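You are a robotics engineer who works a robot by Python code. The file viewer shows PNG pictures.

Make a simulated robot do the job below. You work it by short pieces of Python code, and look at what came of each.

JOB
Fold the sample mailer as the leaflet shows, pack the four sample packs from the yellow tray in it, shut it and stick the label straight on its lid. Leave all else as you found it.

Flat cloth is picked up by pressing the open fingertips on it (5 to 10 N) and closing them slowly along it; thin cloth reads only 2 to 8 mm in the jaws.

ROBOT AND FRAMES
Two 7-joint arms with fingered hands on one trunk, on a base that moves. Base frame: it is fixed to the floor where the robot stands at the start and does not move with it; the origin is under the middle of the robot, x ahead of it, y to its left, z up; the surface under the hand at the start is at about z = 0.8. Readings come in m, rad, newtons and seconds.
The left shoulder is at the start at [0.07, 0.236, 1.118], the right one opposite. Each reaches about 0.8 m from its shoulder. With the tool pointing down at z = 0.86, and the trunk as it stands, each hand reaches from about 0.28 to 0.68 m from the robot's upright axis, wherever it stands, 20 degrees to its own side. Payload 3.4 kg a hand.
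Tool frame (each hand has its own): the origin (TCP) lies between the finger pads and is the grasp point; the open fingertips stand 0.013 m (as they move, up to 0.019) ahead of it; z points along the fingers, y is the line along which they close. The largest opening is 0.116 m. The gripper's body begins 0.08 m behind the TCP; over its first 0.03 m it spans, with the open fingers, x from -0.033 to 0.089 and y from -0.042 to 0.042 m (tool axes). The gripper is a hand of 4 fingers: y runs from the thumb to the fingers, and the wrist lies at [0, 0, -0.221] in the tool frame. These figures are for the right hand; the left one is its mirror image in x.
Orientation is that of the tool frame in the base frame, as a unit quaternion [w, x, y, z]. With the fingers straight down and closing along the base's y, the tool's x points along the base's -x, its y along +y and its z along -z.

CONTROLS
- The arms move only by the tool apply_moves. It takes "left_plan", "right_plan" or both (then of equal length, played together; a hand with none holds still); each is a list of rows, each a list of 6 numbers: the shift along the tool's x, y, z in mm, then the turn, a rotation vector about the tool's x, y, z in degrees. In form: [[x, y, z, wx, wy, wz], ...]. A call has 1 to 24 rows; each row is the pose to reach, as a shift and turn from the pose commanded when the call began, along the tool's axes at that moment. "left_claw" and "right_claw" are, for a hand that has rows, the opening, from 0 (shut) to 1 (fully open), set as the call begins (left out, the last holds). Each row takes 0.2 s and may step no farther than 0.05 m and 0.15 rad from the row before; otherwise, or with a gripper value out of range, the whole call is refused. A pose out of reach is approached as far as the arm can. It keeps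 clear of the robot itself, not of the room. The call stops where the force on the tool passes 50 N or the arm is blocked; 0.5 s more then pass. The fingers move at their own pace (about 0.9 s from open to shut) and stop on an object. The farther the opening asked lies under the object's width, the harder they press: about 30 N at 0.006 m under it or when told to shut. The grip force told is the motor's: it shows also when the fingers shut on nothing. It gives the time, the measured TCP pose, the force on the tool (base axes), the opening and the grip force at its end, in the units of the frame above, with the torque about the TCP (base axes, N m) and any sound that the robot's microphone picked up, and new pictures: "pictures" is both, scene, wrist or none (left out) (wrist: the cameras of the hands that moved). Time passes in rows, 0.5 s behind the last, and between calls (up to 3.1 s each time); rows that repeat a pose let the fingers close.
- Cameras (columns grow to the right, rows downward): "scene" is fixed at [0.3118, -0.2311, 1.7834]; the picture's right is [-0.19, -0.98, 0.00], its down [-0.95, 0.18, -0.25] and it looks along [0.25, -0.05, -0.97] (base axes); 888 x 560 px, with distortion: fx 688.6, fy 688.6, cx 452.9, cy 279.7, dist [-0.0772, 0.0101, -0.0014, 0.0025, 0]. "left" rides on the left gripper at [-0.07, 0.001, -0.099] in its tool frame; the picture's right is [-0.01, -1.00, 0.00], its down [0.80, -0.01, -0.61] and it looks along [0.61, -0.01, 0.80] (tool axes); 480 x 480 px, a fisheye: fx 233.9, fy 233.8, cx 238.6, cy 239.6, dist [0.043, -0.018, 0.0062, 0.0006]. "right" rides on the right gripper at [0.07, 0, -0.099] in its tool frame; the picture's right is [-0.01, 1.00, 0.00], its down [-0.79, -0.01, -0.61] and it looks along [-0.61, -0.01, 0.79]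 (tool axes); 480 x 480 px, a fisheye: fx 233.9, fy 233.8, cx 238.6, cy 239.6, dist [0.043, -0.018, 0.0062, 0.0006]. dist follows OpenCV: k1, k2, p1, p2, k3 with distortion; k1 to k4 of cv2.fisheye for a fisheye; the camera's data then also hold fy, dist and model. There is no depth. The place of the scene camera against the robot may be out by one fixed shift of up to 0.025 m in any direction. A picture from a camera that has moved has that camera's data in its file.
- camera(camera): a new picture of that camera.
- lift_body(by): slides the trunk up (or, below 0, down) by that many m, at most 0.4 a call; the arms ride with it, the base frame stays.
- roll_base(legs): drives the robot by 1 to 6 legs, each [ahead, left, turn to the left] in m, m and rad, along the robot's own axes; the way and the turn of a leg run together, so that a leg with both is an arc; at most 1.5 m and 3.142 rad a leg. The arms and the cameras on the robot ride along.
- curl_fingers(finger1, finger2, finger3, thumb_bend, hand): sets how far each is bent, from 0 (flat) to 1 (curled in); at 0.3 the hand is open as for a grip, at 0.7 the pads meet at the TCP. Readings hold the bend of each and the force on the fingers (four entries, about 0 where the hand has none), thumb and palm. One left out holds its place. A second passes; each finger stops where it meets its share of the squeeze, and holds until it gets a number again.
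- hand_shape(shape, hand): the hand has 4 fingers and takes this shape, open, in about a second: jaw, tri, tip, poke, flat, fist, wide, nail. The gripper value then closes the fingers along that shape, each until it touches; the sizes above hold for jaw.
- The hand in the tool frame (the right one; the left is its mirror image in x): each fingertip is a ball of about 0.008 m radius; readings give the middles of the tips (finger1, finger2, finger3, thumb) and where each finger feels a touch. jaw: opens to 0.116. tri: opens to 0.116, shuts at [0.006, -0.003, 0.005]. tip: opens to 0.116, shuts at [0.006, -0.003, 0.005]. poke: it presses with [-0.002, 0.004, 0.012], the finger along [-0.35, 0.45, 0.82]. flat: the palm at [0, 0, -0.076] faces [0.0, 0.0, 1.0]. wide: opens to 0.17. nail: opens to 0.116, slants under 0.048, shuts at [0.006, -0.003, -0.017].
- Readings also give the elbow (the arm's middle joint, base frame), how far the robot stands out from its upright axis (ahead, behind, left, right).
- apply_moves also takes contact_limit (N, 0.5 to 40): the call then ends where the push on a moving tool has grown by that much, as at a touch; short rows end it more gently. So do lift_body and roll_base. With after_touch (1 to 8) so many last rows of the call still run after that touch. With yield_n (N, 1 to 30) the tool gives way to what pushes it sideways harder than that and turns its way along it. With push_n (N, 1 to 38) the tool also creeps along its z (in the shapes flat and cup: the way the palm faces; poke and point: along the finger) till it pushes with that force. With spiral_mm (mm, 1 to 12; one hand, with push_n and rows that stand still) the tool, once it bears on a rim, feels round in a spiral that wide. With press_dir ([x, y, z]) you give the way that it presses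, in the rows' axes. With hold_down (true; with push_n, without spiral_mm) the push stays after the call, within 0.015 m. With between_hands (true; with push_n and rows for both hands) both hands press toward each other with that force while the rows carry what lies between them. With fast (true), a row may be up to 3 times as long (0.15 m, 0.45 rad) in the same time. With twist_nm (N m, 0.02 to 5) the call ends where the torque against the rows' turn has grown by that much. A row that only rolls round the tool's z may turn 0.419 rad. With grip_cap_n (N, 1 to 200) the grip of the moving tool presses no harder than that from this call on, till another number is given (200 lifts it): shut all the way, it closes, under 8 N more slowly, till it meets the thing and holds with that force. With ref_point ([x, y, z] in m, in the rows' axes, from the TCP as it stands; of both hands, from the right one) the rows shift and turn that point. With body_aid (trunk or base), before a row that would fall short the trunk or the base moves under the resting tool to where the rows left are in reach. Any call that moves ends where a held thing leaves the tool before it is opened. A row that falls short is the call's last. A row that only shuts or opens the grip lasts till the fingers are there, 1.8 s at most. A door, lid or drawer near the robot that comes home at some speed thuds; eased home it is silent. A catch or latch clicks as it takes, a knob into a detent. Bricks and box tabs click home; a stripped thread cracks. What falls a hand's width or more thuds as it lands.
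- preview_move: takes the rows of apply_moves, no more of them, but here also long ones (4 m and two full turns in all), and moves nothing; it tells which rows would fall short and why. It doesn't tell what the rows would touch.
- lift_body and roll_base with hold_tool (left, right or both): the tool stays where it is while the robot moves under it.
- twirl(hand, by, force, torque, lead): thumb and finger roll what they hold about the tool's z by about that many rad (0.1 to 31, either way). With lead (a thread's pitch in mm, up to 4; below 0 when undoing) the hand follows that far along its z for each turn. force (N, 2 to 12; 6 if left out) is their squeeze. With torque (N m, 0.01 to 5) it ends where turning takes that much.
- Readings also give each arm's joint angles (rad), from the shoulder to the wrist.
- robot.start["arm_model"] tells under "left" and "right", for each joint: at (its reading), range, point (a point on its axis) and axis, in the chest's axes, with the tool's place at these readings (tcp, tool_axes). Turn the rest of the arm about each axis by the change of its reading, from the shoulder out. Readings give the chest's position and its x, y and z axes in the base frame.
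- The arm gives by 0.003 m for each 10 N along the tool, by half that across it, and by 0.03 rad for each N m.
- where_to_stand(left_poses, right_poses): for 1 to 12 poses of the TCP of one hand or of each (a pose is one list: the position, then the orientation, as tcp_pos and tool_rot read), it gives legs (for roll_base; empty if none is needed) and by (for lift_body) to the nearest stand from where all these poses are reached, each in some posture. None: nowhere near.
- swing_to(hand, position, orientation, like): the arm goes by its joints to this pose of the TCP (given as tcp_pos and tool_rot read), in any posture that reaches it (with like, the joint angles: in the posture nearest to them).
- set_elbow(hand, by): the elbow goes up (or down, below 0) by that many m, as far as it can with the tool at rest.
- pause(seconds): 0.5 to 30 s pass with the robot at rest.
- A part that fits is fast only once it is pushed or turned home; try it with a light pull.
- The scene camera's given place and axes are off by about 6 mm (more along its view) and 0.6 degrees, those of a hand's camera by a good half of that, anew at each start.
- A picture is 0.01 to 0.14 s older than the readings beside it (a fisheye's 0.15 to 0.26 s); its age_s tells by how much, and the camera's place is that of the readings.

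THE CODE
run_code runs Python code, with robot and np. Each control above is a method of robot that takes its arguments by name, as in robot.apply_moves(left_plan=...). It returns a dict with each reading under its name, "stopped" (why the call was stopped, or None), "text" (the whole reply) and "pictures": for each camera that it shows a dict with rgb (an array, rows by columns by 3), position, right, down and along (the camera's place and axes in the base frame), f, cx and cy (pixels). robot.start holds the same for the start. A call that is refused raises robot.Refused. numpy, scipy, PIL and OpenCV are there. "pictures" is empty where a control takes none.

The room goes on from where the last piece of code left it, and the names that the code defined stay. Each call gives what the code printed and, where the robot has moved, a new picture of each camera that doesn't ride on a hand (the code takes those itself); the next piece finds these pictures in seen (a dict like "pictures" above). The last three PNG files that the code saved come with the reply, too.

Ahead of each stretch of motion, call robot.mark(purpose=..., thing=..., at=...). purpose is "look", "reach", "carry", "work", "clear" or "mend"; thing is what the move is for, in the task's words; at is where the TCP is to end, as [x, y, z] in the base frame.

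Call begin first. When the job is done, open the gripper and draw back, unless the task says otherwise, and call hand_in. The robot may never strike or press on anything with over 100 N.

Request:
begin()

```text
The code runs in /workdir/runs/start0.
time: 0.0
left_tcp_pos: [0.5273, 0.0808, 1.0011]
left_tool_rot: [-0.001, 0.0, 1.0, 0.002]
left_contact_force: [0.1, -0.3, -0.1]
left_torque: [-0.02, -0.01, -0.01]
left_gripper_width: 0.1158
left_grasp_force: 0.0
left_shape: jaw
left_bend: [0.3, 0.3, 0.3, 0.3]
left_finger forces: [0.1, 0.1, 0.0, 0.0, 0.0, 0.1]
left_fingertips: [[-0.0192, 0.0656, 0.0051], [0.0192, 0.0658, 0.0052], [0.0188, -0.0666, 0.0047], [-0.0189, -0.0665, 0.0049]]
left_joint angles: [1.593, 0.351, -1.269, 1.33, -1.627, 1.874, -0.599]
left_elbow: [0.3358, 0.3049, 1.1339]
right_tcp_pos: [0.3862, -0.2792, 1.0279]
right_tool_rot: [0.0, 0.0, 1.0, 0.0]
right_contact_force: [0.1, 0.3, -1.0]
right_torque: [-0.01, 0.01, -0.01]
right_gripper_width: 0.1159
right_grasp_force: 0.0
right_shape: jaw
right_bend: [0.3, 0.3, 0.3, 0.3]
right_finger forces: [0.0, 0.1, 0.1, 0.0, 0.0, 0.0]
right_fingertips: [[0.019, 0.0664, 0.0057], [-0.0192, 0.0657, 0.0047], [-0.0193, -0.066, 0.0052], [0.02, -0.0664, 0.0047]]
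right_joint angles: [1.424, 1.175, -0.96, 2.086, 1.765, -2.011, -0.634]
right_elbow: [0.1985, -0.4791, 1.1174]
trunk travel left (down, up): [-0.625, 0.315]
robot x, y, heading: [-0.0021, -0.0021, 0.001]
stands out: [0.622, 0.263, 0.377, 0.553]
chest position: [0.0029, -0.0007, 1.1169]
chest axes: [[1.0, 0.0, -0.0029], [0.0, 1.0, 0.0009], [0.0029, -0.0009, 1.0]]
at 0 s; pictures: scene
```

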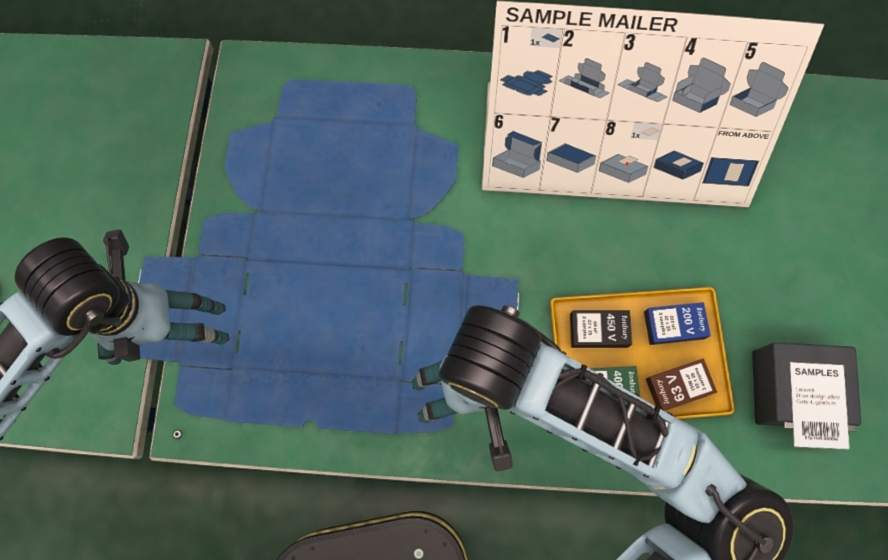

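```python
from PIL import Image
import cv2, json
print(robot.start.keys())
print(robot.start['arm_model'])
p=robot.start['pictures']['scene']
print({k:v for k,v in p.items() if k!='rgb'})
S0=p
im=Image.fromarray(p['rgb'])
im.crop((470,0,840,220)).resize((1480,880),Image.LANCZOS).save('leaf.png')
r=robot.camera(camera='left'); print(r.keys()); L0=r['pictures']['left']
r=robot.camera(camera='right'); R0=r['pictures']['right']
print({k:v for k,v in L0.items() if k!='rgb'})
Image.fromarray(np.hstack([L0['rgb'],R0['rgb']])).resize((1920,960),Image.LANCZOS).save('w.png')
im.crop((120,50,560,470)).resize((1320,1260),Image.LANCZOS).save('blank.png')
```

```text
dict_keys(['stopped', 'text', 'time', 'left_tcp_pos', 'left_tool_rot', 'left_contact_force', 'left_torque', 'left_gripper_width', 'left_grasp_force', 'left_shape', 'left_bend', 'left_finger forces', 'left_fingertips', 'left_joint angles', 'left_elbow', 'right_tcp_pos', 'right_tool_rot', 'right_contact_force', 'right_torque', 'right_gripper_width', 'right_grasp_force', 'right_shape', 'right_bend', 'right_finger forces', 'right_fingertips', 'right_joint angles', 'right_elbow', 'trunk travel left (down, up)', 'robot x, y, heading', 'stands out', 'chest position', 'chest axes', 'pictures', 'arm_model'])
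{'left': {'at': [1.59383, 0.35151, -1.26955, 1.33012, -1.62665, 1.87518, -0.59795], 'range': [[-1.15192, 2.96706], [-0.40143, 2.56563], [-2.56563, 2.56563], [0.03491, 2.51327], [-2.86234, 2.86234], [-2.00713, 2.00713], [-3.00197, 3.00197]], 'point': [[0.0668, 0.1702, 0.0001], [0.0668, 0.2371, 0.0001], [0.1438, 0.2653, 0.002], [0.3327, 0.3056, 0.0154], [0.4086, 0.2447, 0.0434], [0.5191, 0.082, 0.1059], [0.5194, 0.082, 0.0509]], 'axis': [[0.0, -1.0, 0.0009], [-0.0259, 0.0009, 0.9997], [-0.9385, -0.3443, -0.024], [0.1269, -0.2794, -0.9517], [-0.5355, 0.7884, -0.3029], [0.8266, 0.5628, 0.0037], [-0.0049, 0.0006, 1.0]], 'slides': [False, False, False, False, False, False, False], 'tcp': [0.5202, 0.0819, -0.1155], 'tool_axes': [[-1.0, 0.0001, -0.0049], [0.0001, 1.0, -0.0006], [0.0049, -0.0006, -1.0]]}, 'right': {'at': [1.42419, 1.17513, -0.95941, 2.08637, 1.76523, -2.00975, -0.6339], 'range': [[-1.15192, 2.96706], [-0.40143, 2.56563], [-2.56563, 2.56563], [0.03491, 2.51327], [-2.86234, 2.86234], [-2.00713, 2.00713], [-3.00197, 3.00197]], 'point': [[0.0668, -0.1682, 0.0004], [0.0668, -0.2351, 0.0005], [0.0981, -0.3108, -0.004], [0.1949, -0.4784, -0.0012], [0.268, -0.4261, 0.0454], [0.3782, -0.2754, 0.1334], [0.3785, -0.2755, 0.0784]], 'axis': [[0.0, -1.0, 0.0009], [-0.1433, -0.0009, -0.9897], [0.3815, -0.9228, -0.0544], [-0.4069, -0.2205, 0.8865], [0.534, 0.7299, 0.4267], [0.8058, -0.5922, 0.0047], [0.0048, -0.0013, -1.0]], 'slides': [False, False, False, False, False, False, False], 'tcp': [0.3793, -0.2757, -0.088], 'tool_axes': [[-1.0, -0.0001, -0.0048], [-0.0001, 1.0, -0.0013], [0.0048, -0.0013, -1.0]]}}
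{'position': array([ 0.3118, -0.2311,  1.7834]), 'right': array([-0.1905, -0.9817,  0.    ]), 'down': array([-0.9493,  0.1842, -0.2548]), 'along': array([ 0.2502, -0.0486, -0.967 ]), 'f': 688.6, 'cx': 452.9, 'cy': 279.7, 'fy': 688.6, 'dist': array([-0.0772,  0.0101, -0.0014,  0.0025,  0.    ]), 'model': 'radial', 'age_s': 0.119}
dict_keys(['stopped', 'text', 'taken', 'pictures'])
{'position': array([0.5954, 0.08  , 1.0997]), 'right': array([ 1.e-02, -1.e+00, -8.e-04]), 'down': array([-0.7943, -0.0084,  0.6075]), 'along': array([-0.6074, -0.0054, -0.7944]), 'f': 233.9, 'cx': 238.6, 'cy': 239.6, 'fy': 233.8, 'dist': array([ 0.043 , -0.018 ,  0.0062,  0.0006]), 'model': 'fisheye', 'age_s': 0.22}
at 0 s; pictures: leaf.png, w.png, blank.png
```

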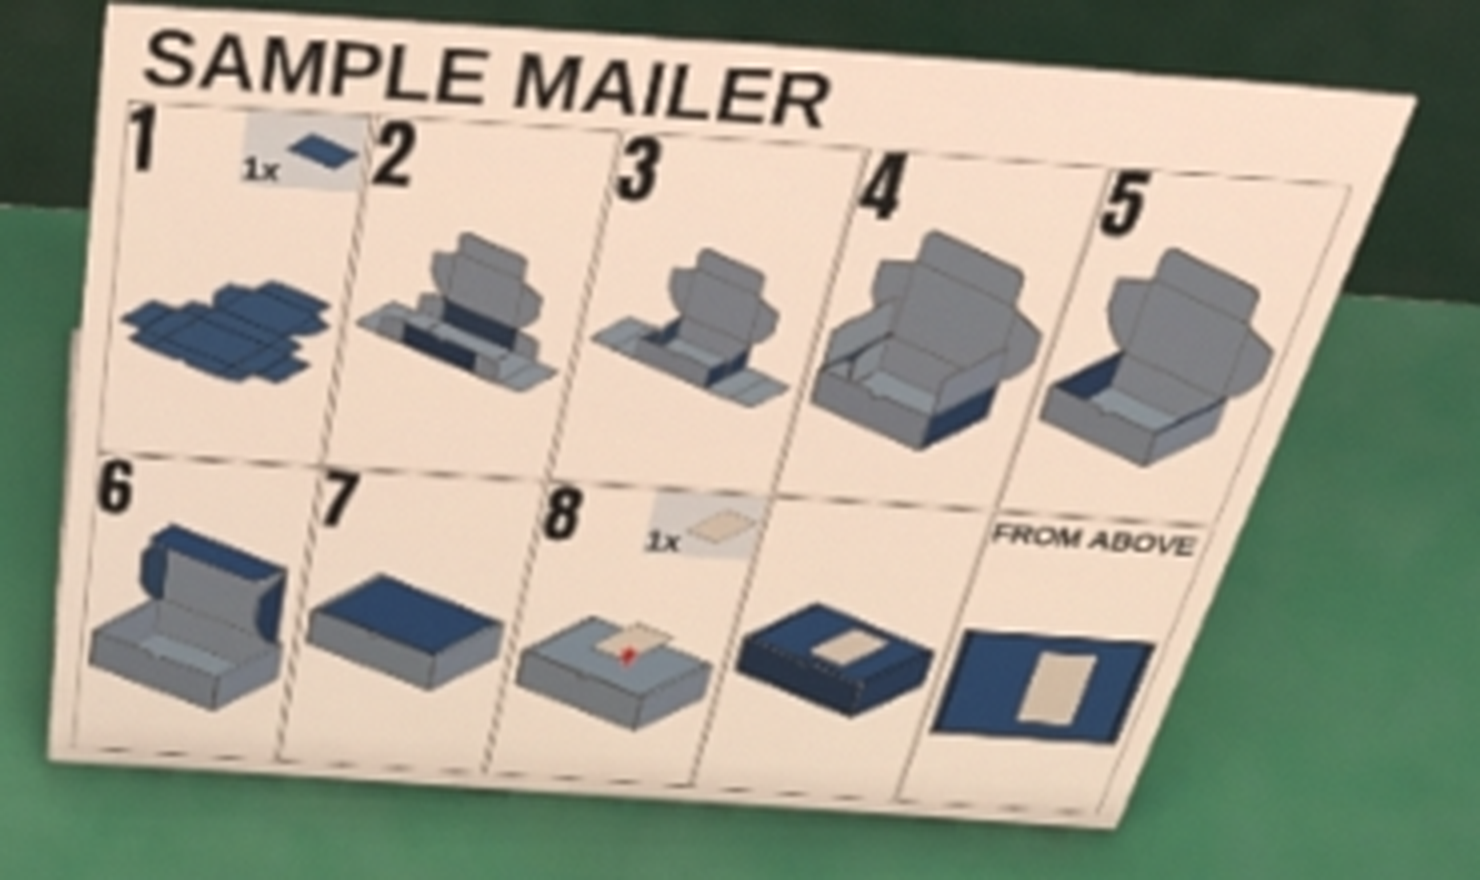

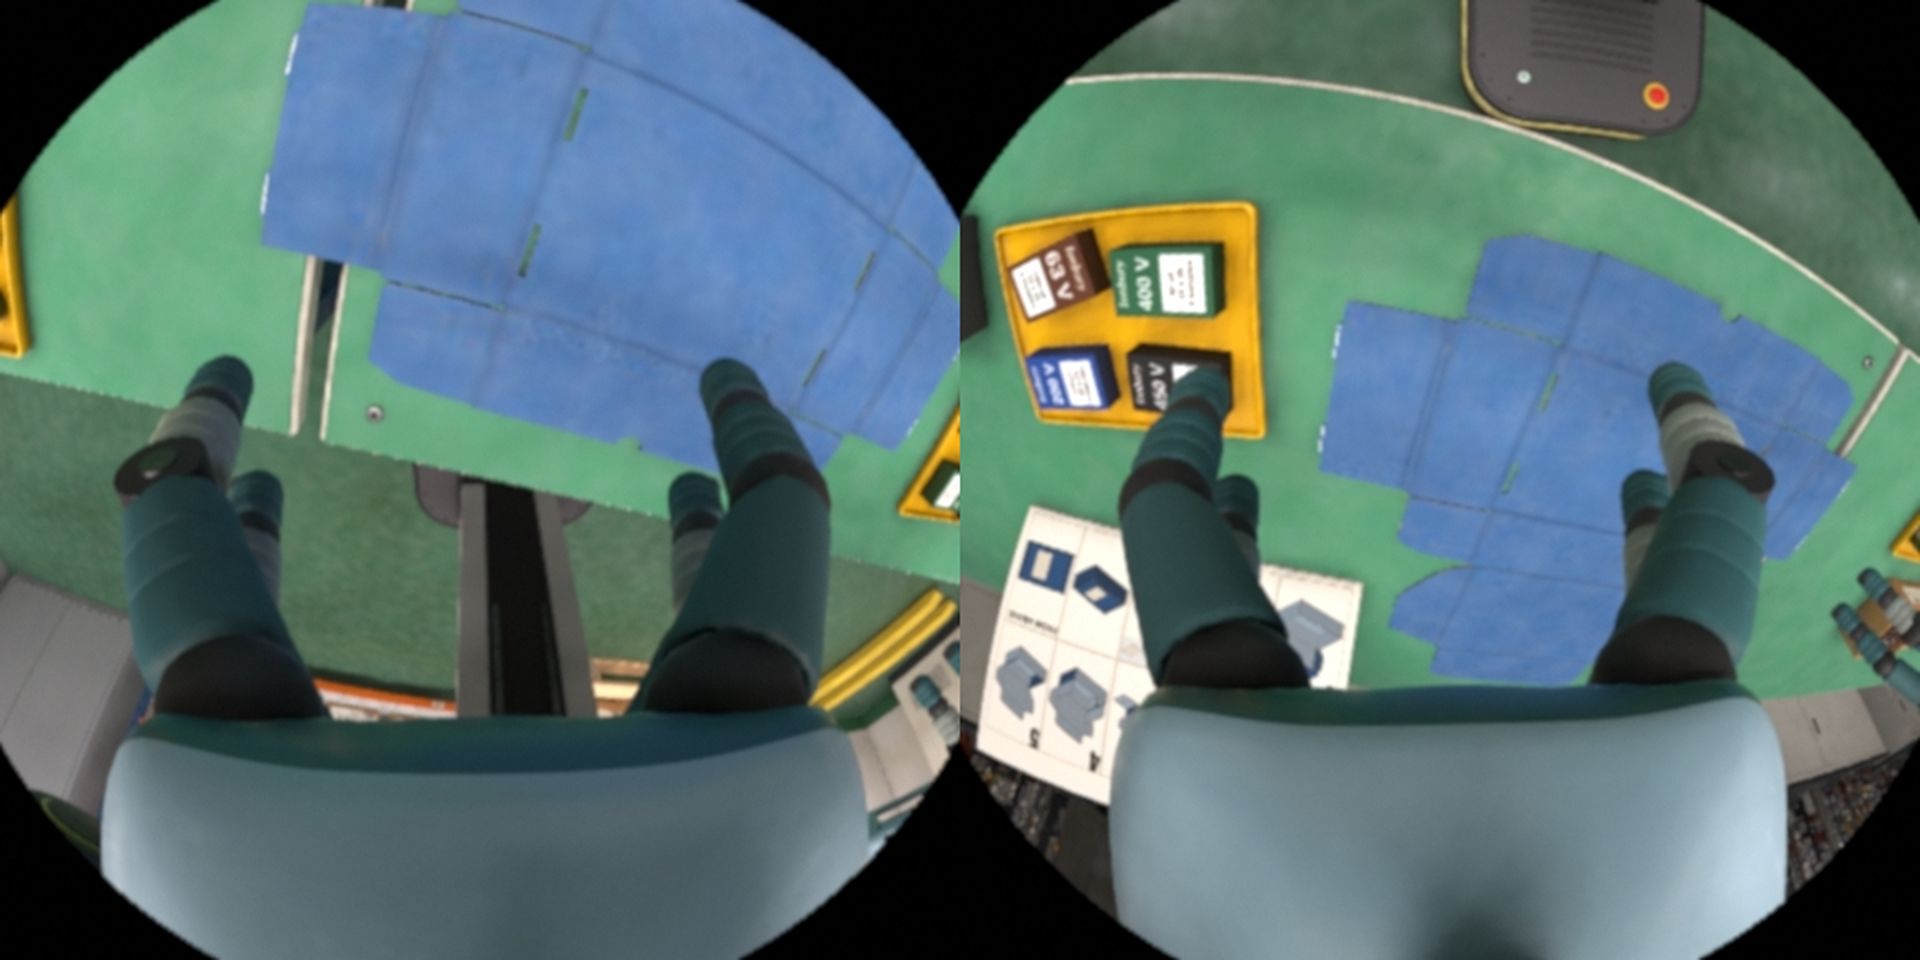

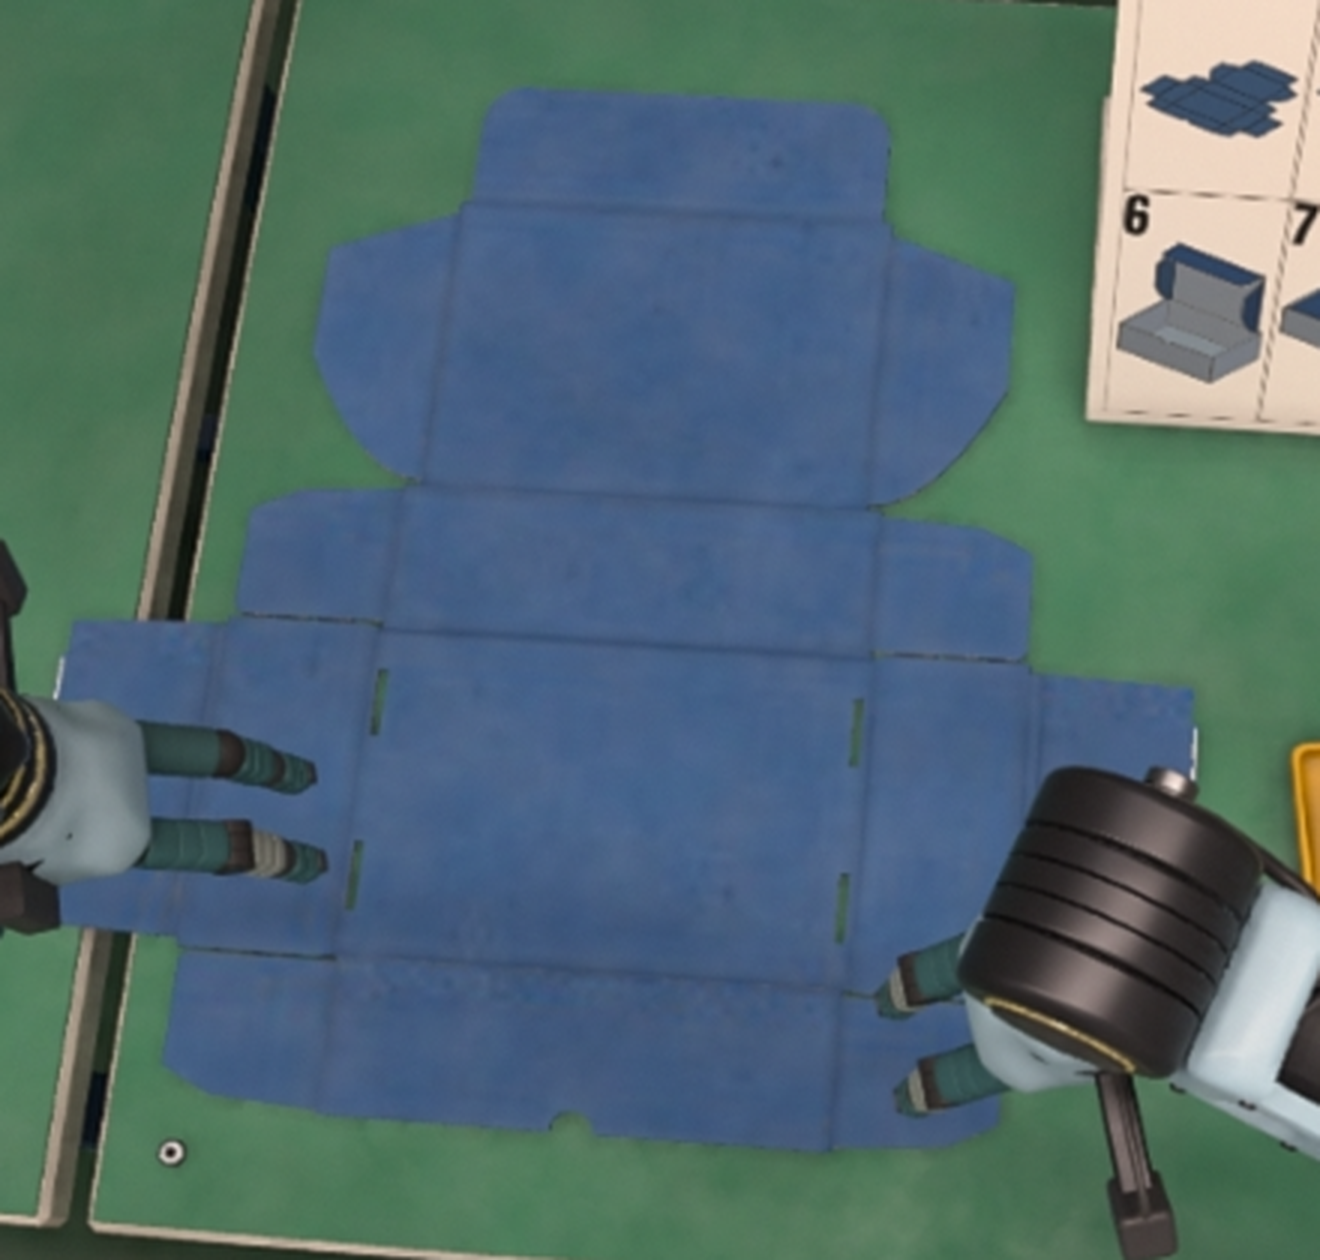

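```python
from scipy.spatial.transform import Rotation as Rot
def cam_proj(p,P):
    P=np.asarray(P,float).reshape(-1,3)
    d=P-p['position']
    X=d@p['right'];Y=d@p['down'];Z=d@p['along']
    k=p['dist']
    if p['model']=='fisheye':
        r=np.hypot(X,Y); th=np.arctan2(r,Z)
        td=th*(1+k[0]*th**2+k[1]*th**4+k[2]*th**6+k[3]*th**8)
        s=td/np.maximum(r,1e-9)
        return np.stack([p['f']*X*s+p['cx'],p['fy']*Y*s+p['cy']],1)
    x=X/Z;y=Y/Z;r2=x*x+y*y
    rad=1+k[0]*r2+k[1]*r2**2+k[4]*r2**3
    xd=x*rad+2*k[2]*x*y+k[3]*(r2+2*x*x); yd=y*rad+k[2]*(r2+2*y*y)+2*k[3]*x*y
    return np.stack([p['f']*xd+p['cx'],p['fy']*yd+p['cy']],1)
def cam_ray(p,uv):
    uv=np.asarray(uv,float).reshape(-1,1,2)
    K=np.array([[p['f'],0,p['cx']],[0,p['fy'],p['cy']],[0,0,1]])
    if p['model']=='fisheye':
        xy=(uv.reshape(-1,2)-[p['cx'],p['cy']])/[p['f'],p['fy']]
        td=np.hypot(xy[:,0],xy[:,1]); th=td.copy(); k=p['dist']
        for _ in range(20):
            th=td/(1+k[0]*th**2+k[1]*th**4+k[2]*th**6+k[3]*th**8)
        s=np.sin(th)/np.maximum(td,1e-9)
        d=np.stack([xy[:,0]*s,xy[:,1]*s,np.cos(th)],1)
    else:
        xy=cv2.undistortPoints(uv,K,np.array(p['dist'])).reshape(-1,2)
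        d=np.c_[xy,np.ones(len(xy))]
    D=d@np.array([p['right'],p['down'],p['along']])
    return D/np.linalg.norm(D,axis=1)[:,None]
def on_z(p,uv,z):
    D=cam_ray(p,uv); t=(z-p['position'][2])/D[:,2]
    return p['position']+D*t[:,None]
def tri(views):
    A=np.zeros((3,3));b=np.zeros(3)
    for p,uv in views:
        d=cam_ray(p,uv)[0]; M=np.eye(3)-np.outer(d,d); A+=M;b+=M@p['position']
    X=np.linalg.solve(A,b)
    res=[np.linalg.norm(np.cross(X-p['position'],cam_ray(p,uv)[0])) for p,uv in views]
    return X,np.round(res,4)
def ortho(p,z,x0,x1,y0,y1,s=1500,grid=0.05):
    xs=np.arange(x1,x0,-1/s); ys=np.arange(y1,y0,-1/s)
    Y,X=np.meshgrid(ys,xs)
    uv=cam_proj(p,np.stack([X.ravel(),Y.ravel(),np.full(X.size,z)],1)).astype(np.float32)
    o=cv2.remap(p['rgb'],uv[:,0].reshape(X.shape),uv[:,1].reshape(X.shape),cv2.INTER_CUBIC)
    o=np.ascontiguousarray(o)
    if grid:
        for x in np.arange(np.ceil(x0/grid)*grid,x1,grid):
            r=int(round((x1-x)*s)); o[max(r,0):r+1,::6]=255; cv2.putText(o,'%.2f'%x,(2,r-2),0,0.45,(255,255,0),1)
        for y in np.arange(np.ceil(y0/grid)*grid,y1,grid):
            c=int(round((y1-y)*s)); o[::6,max(c,0):c+1]=255; cv2.putText(o,'%.2f'%y,(c+2,12),0,0.45,(255,255,0),1)
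    return o
Image.fromarray(ortho(S0,0.8,0.15,1.05,-0.95,0.3,1300)).save('o1.png')
# stereo on slots / features
B=lambda u,v:(120+(u+.5)/3-.5,50+(v+.5)/3-.5)
Lp=lambda u,v:((u+.5)/2-.5,(v+.5)/2-.5)
Rp=lambda u,v:((u-960+.5)/2-.5,(v+.5)/2-.5)
print('stud',tri([(S0,B(171,1152)),(L0,Lp(375,413))]),tri([(S0,B(171,1152)),(R0,Rp(1867,361))]),tri([(L0,Lp(375,413)),(R0,Rp(1867,361))]))
print('slot Lback',tri([(S0,B(380,702)),(L0,Lp(577,114))]))
print('slot Lfront',tri([(S0,B(354,875)),(L0,Lp(530,250))]))
print('slot Rback',tri([(S0,B(856,733)),(L0,Lp(865,271))]),tri([(S0,B(856,733)),(R0,Rp(1512,480))]),tri([(L0,Lp(865,271)),(R0,Rp(1512,480))]))
print('slot Rfront',tri([(S0,B(842,908)),(L0,Lp(815,368))]),tri([(S0,B(842,908)),(R0,Rp(1550,392))]),tri([(L0,Lp(815,368)),(R0,Rp(1550,392))]))
print('notch',tri([(S0,B(572,1112)),(L0,Lp(631,437))]),tri([(S0,B(572,1112)),(R0,Rp(1731,322))]),tri([(L0,Lp(631,437)),(R0,Rp(1731,322))]))
```

```text
stud (array([0.42007961, 0.15626439, 0.78505341]), array([0.0021, 0.0021])) (array([0.423462  , 0.15184427, 0.78857842]), array([0.0036, 0.0036])) (array([0.4249768 , 0.15481552, 0.78909049]), array([0.0037, 0.0037]))
slot Lback (array([0.62857536, 0.02354385, 0.78779446]), array([0.0063, 0.0063]))
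slot Lfront (array([0.54086299, 0.0477643 , 0.78296429]), array([0.0033, 0.0033]))
slot Rback (array([ 0.56344821, -0.209003  ,  0.80137502]), array([0.0056, 0.0056])) (array([ 0.55789835, -0.21094003,  0.80655226]), array([0.0037, 0.0037])) (array([ 0.56718051, -0.2135042 ,  0.79830781]), array([0.0015, 0.0015]))
slot Rfront (array([ 0.47835091, -0.18781048,  0.80063037]), array([0.0045, 0.0045])) (array([ 0.47590689, -0.1877496 ,  0.80018234]), array([0.0026, 0.0026])) (array([ 0.4799253 , -0.1905693 ,  0.79878961]), array([0.002, 0.002]))
notch (array([ 0.4042153 , -0.04299545,  0.79291734]), array([0.0011, 0.0011])) (array([ 0.40503765, -0.04463835,  0.80160044]), array([0.0025, 0.0025])) (array([ 0.40821888, -0.04218006,  0.79750064]), array([0.0004, 0.0004]))
at 0 s; pictures: o1.png
```

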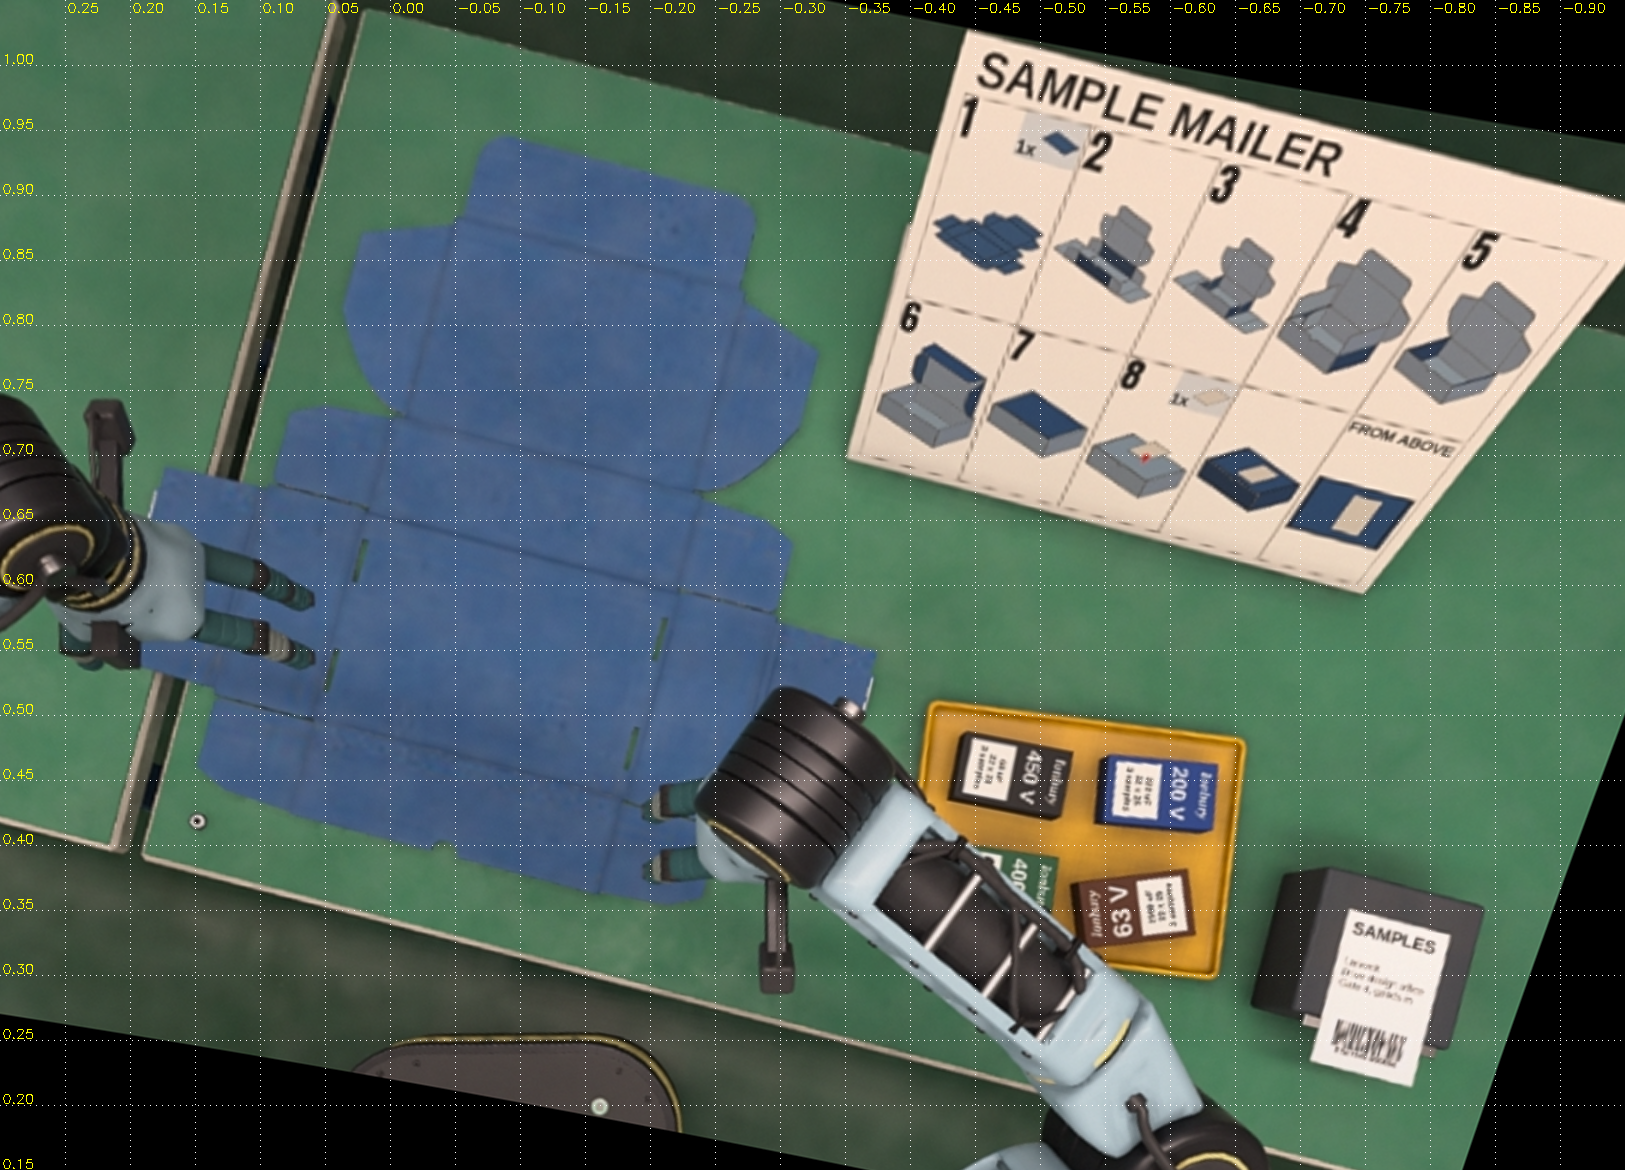

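```python
def avg(cam,n=6):
    acc=None
    for i in range(n):
        p=robot.camera(camera=cam)['pictures'][cam]
        acc=p['rgb'].astype(float) if acc is None else acc+p['rgb']
    p=dict(p); p['rgb']=np.clip(acc/n,0,255).astype(np.uint8); return p
S0=avg('scene');L0=avg('left');R0=avg('right')
def Rz(a): c,s=np.cos(a),np.sin(a); return np.array([[c,-s,0],[s,c,0],[0,0,1]])
def ortho_f(p,O,ang,z,u0,u1,v0,v1,s=2000,grid=0.05,gain=1):
    us=np.arange(u1,u0,-1/s); vs=np.arange(v1,v0,-1/s)
    V,U=np.meshgrid(vs,us)
    P=np.stack([U.ravel(),V.ravel(),np.zeros(U.size)],1)@Rz(ang).T+[O[0],O[1],z]
    uv=cam_proj(p,P).astype(np.float32)
    o=cv2.remap(p['rgb'],uv[:,0].reshape(U.shape),uv[:,1].reshape(U.shape),cv2.INTER_CUBIC)
    o=np.ascontiguousarray(np.clip(o.astype(float)*gain,0,255).astype(np.uint8))
    if grid:
        for x in np.arange(np.ceil(u0/grid)*grid,u1,grid):
            r=int(round((u1-x)*s)); o[max(r,0):r+1,::8]=255; cv2.putText(o,'%.2f'%x,(2,r-2),0,0.45,(255,255,0),1)
        for y in np.arange(np.ceil(v0/grid)*grid,v1,grid):
            c=int(round((v1-y)*s)); o[::8,max(c,0):c+1]=255; cv2.putText(o,'%.2f'%y,(c+2,12),0,0.45,(255,255,0),1)
    return o
O=np.array([0.5455,-0.0836]);ang=np.radians(-14.8)
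Image.fromarray(ortho_f(S0,O,ang,0.8,-0.25,0.45,-0.35,0.35,2000,gain=1.4)).save('a.png')
Image.fromarray(ortho_f(L0,O,ang,0.8,-0.25,0.25,-0.35,0.35,2000)).save('b.png')
Image.fromarray(ortho_f(R0,O,ang,0.8,-0.25,0.45,-0.35,0.35,2000)).save('c.png')
```

```text
at 0 s; pictures: a.png, b.png, c.png
```

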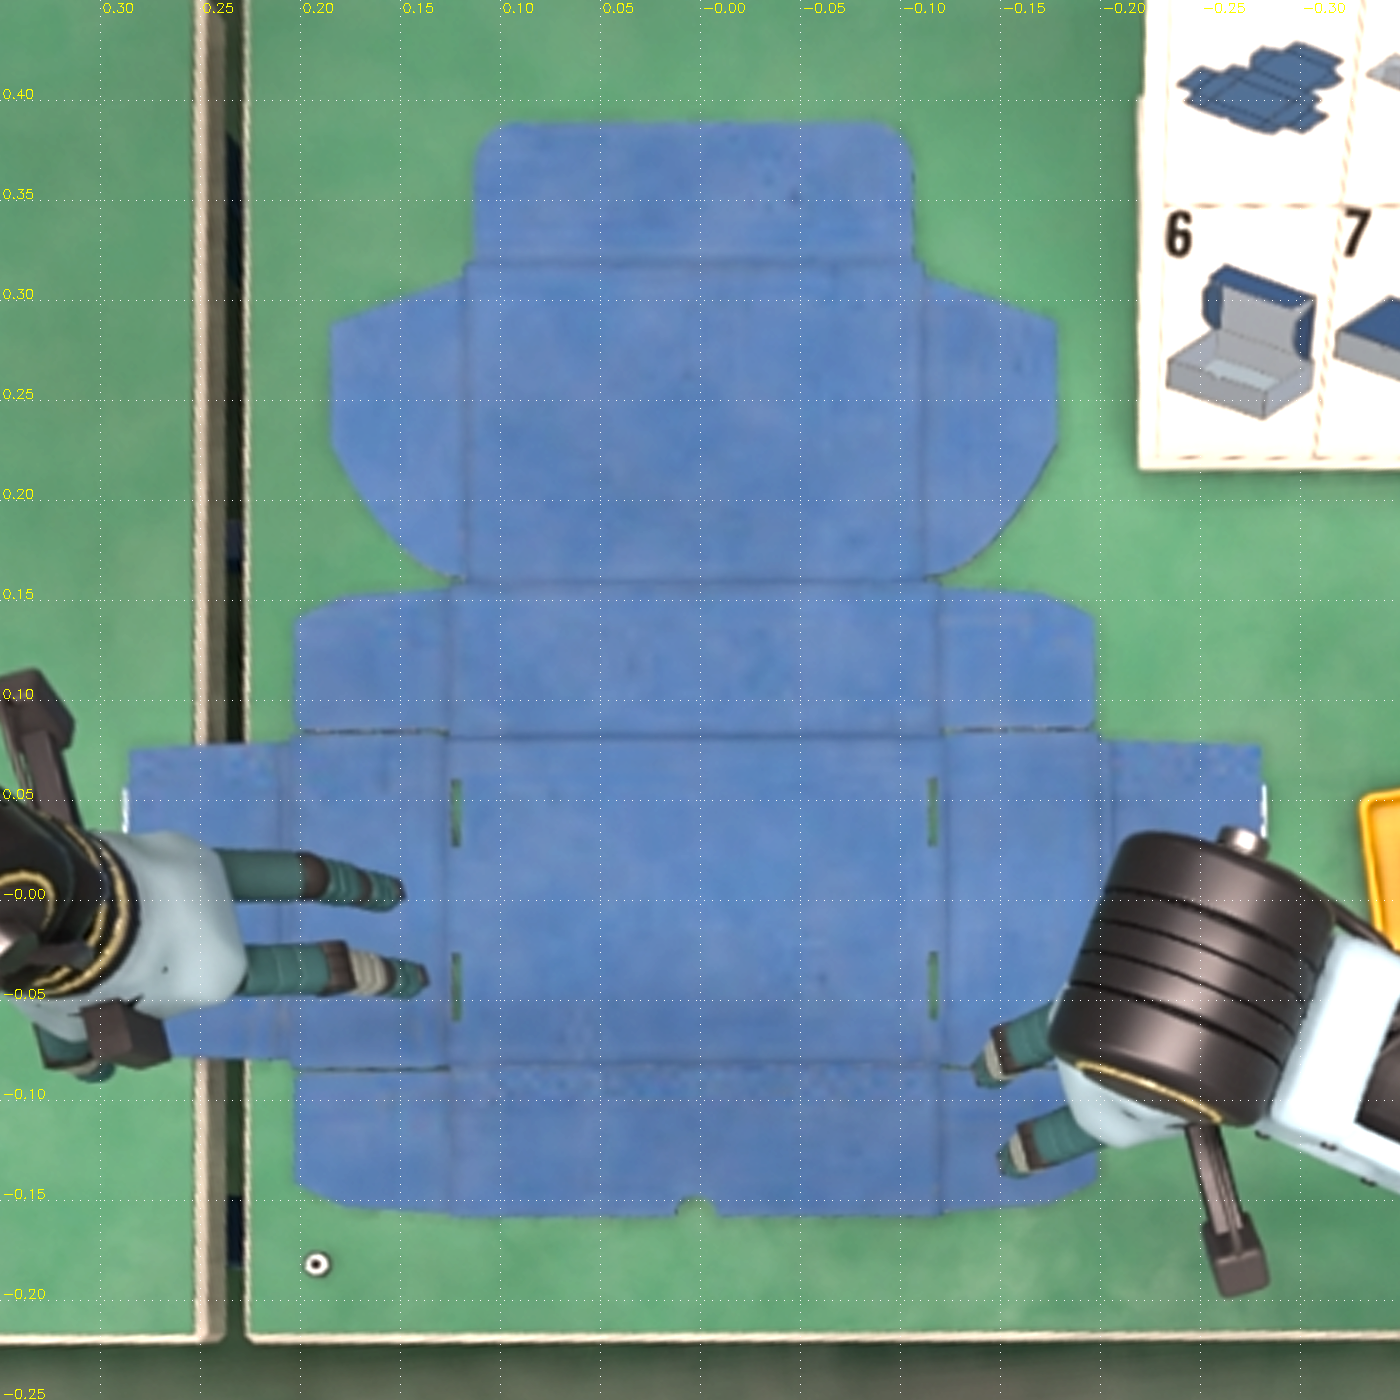

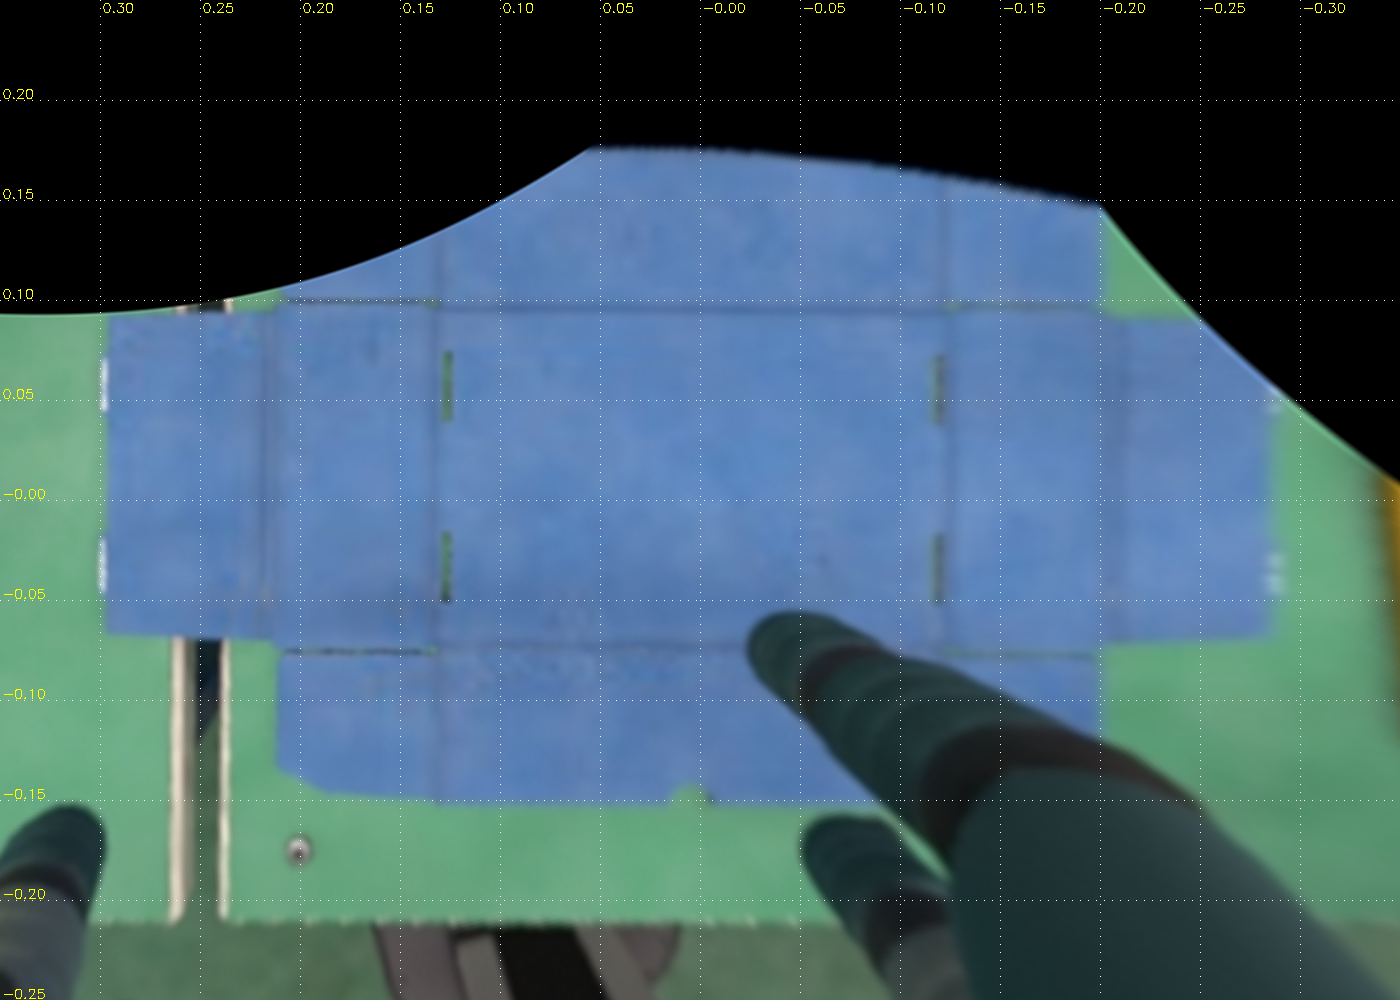

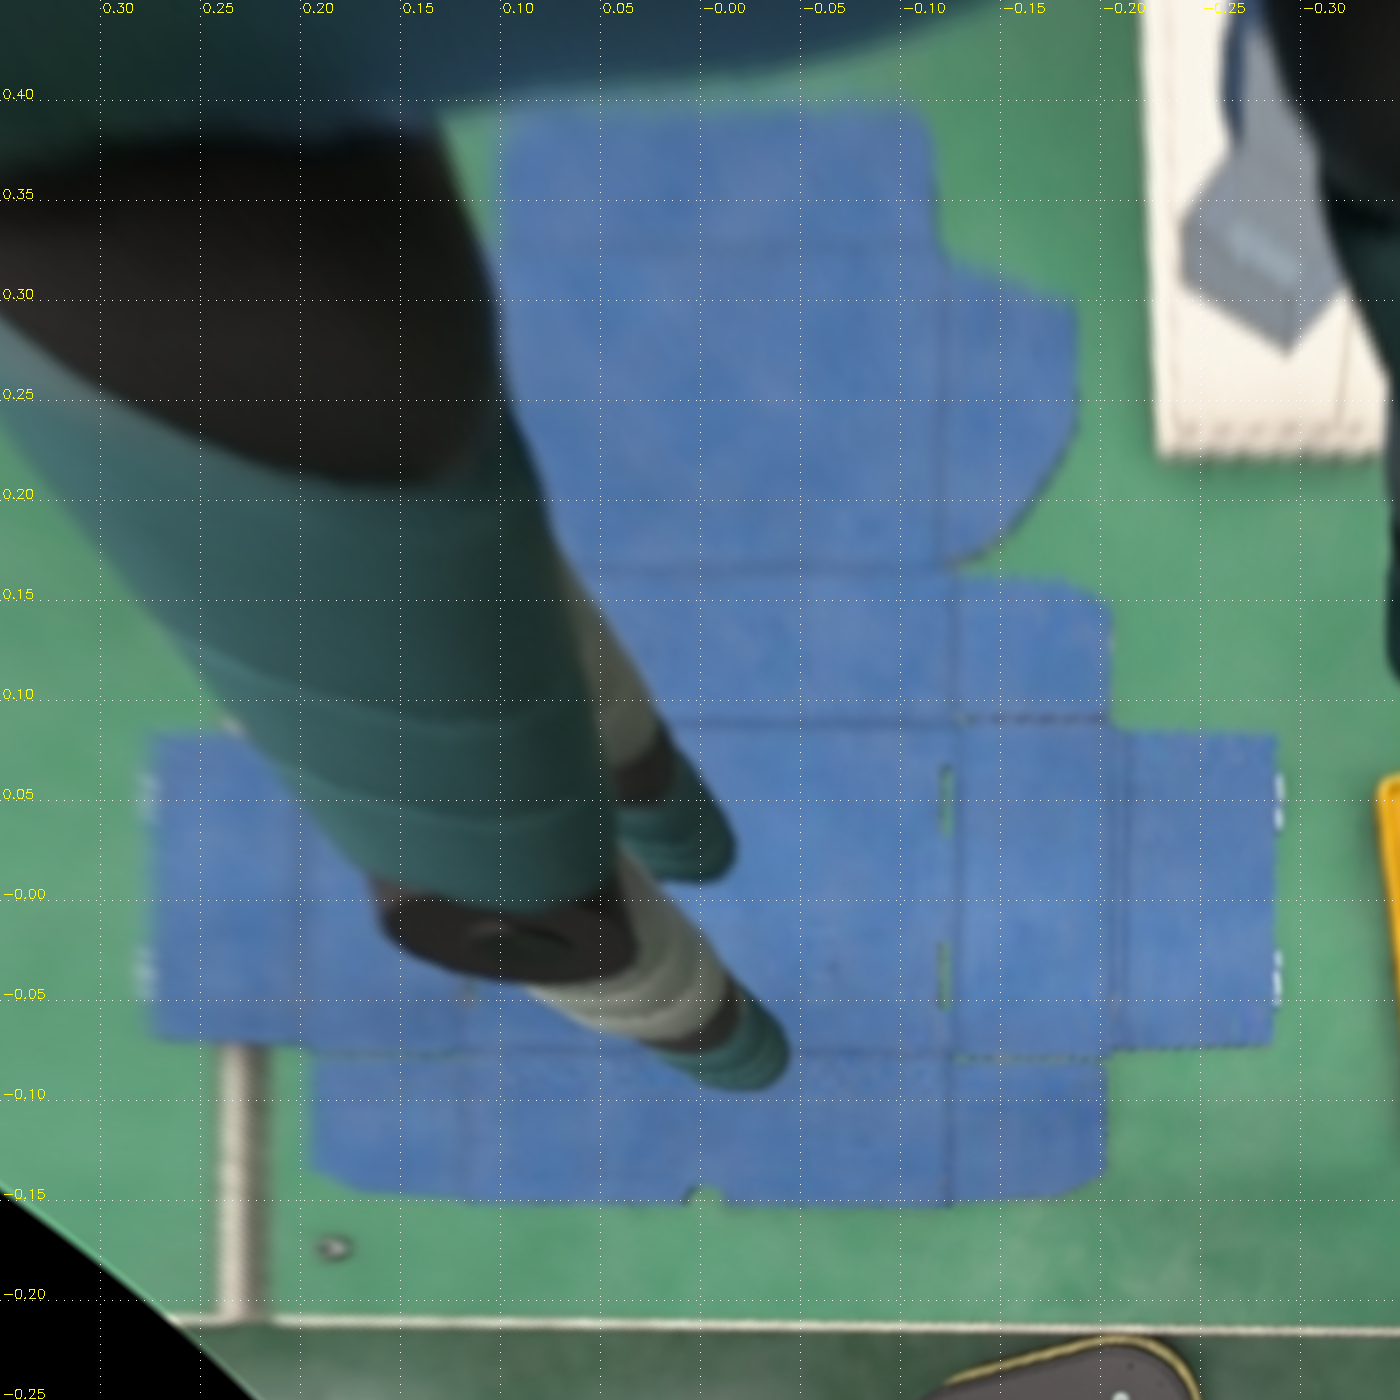

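```python
def crop(p,box,s,gain=1.0,gamma=1.0):
    a=np.clip(((p['rgb']/255.)**gamma)*255*gain,0,255).astype(np.uint8)
    return Image.fromarray(a).crop(box).resize((int((box[2]-box[0])*s),int((box[3]-box[1])*s)),Image.BICUBIC)
def hcat(ims):
    h=max(i.size[1] for i in ims); W=sum(i.size[0] for i in ims); o=Image.new('RGB',(W,h)); x=0
    for i in ims: o.paste(i,(x,0)); x+=i.size[0]
    return o
S0=avg('scene',10)
hcat([crop(S0,(160,280,240,360),10,gamma=.6),crop(S0,(400,350,480,430),10,gamma=.6)]).save('a.png')
hcat([crop(L0,(50,165,160,285),7,gamma=.6),crop(L0,(320,165,430,285),7,gamma=.6)]).save('b.png')
crop(S0,(530,270,888,480),4.5).save('c.png')
print(robot.start['text'])
```

```text
time: 0.0
left_tcp_pos: [0.5273, 0.0808, 1.0011]
left_tool_rot: [-0.001, 0.0, 1.0, 0.002]
left_contact_force: [0.1, -0.3, -0.1]
left_torque: [-0.02, -0.01, -0.01]
left_gripper_width: 0.1158
left_grasp_force: 0.0
left_shape: jaw
left_bend: [0.3, 0.3, 0.3, 0.3]
left_finger forces: [0.1, 0.1, 0.0, 0.0, 0.0, 0.1]
left_fingertips: [[-0.0192, 0.0656, 0.0051], [0.0192, 0.0658, 0.0052], [0.0188, -0.0666, 0.0047], [-0.0189, -0.0665, 0.0049]]
left_joint angles: [1.593, 0.351, -1.269, 1.33, -1.627, 1.874, -0.599]
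left_elbow: [0.3358, 0.3049, 1.1339]
right_tcp_pos: [0.3862, -0.2792, 1.0279]
right_tool_rot: [0.0, 0.0, 1.0, 0.0]
right_contact_force: [0.1, 0.3, -1.0]
right_torque: [-0.01, 0.01, -0.01]
right_gripper_width: 0.1159
right_grasp_force: 0.0
right_shape: jaw
right_bend: [0.3, 0.3, 0.3, 0.3]
right_finger forces: [0.0, 0.1, 0.1, 0.0, 0.0, 0.0]
right_fingertips: [[0.019, 0.0664, 0.0057], [-0.0192, 0.0657, 0.0047], [-0.0193, -0.066, 0.0052], [0.02, -0.0664, 0.0047]]
right_joint angles: [1.424, 1.175, -0.96, 2.086, 1.765, -2.011, -0.634]
right_elbow: [0.1985, -0.4791, 1.1174]
trunk travel left (down, up): [-0.625, 0.315]
robot x, y, heading: [-0.0021, -0.0021, 0.001]
stands out: [0.622, 0.263, 0.377, 0.553]
chest position: [0.0029, -0.0007, 1.1169]
chest axes: [[1.0, 0.0, -0.0029], [0.0, 1.0, 0.0009], [0.0029, -0.0009, 1.0]]
at 0 s; pictures: a.png, b.png, c.png
```

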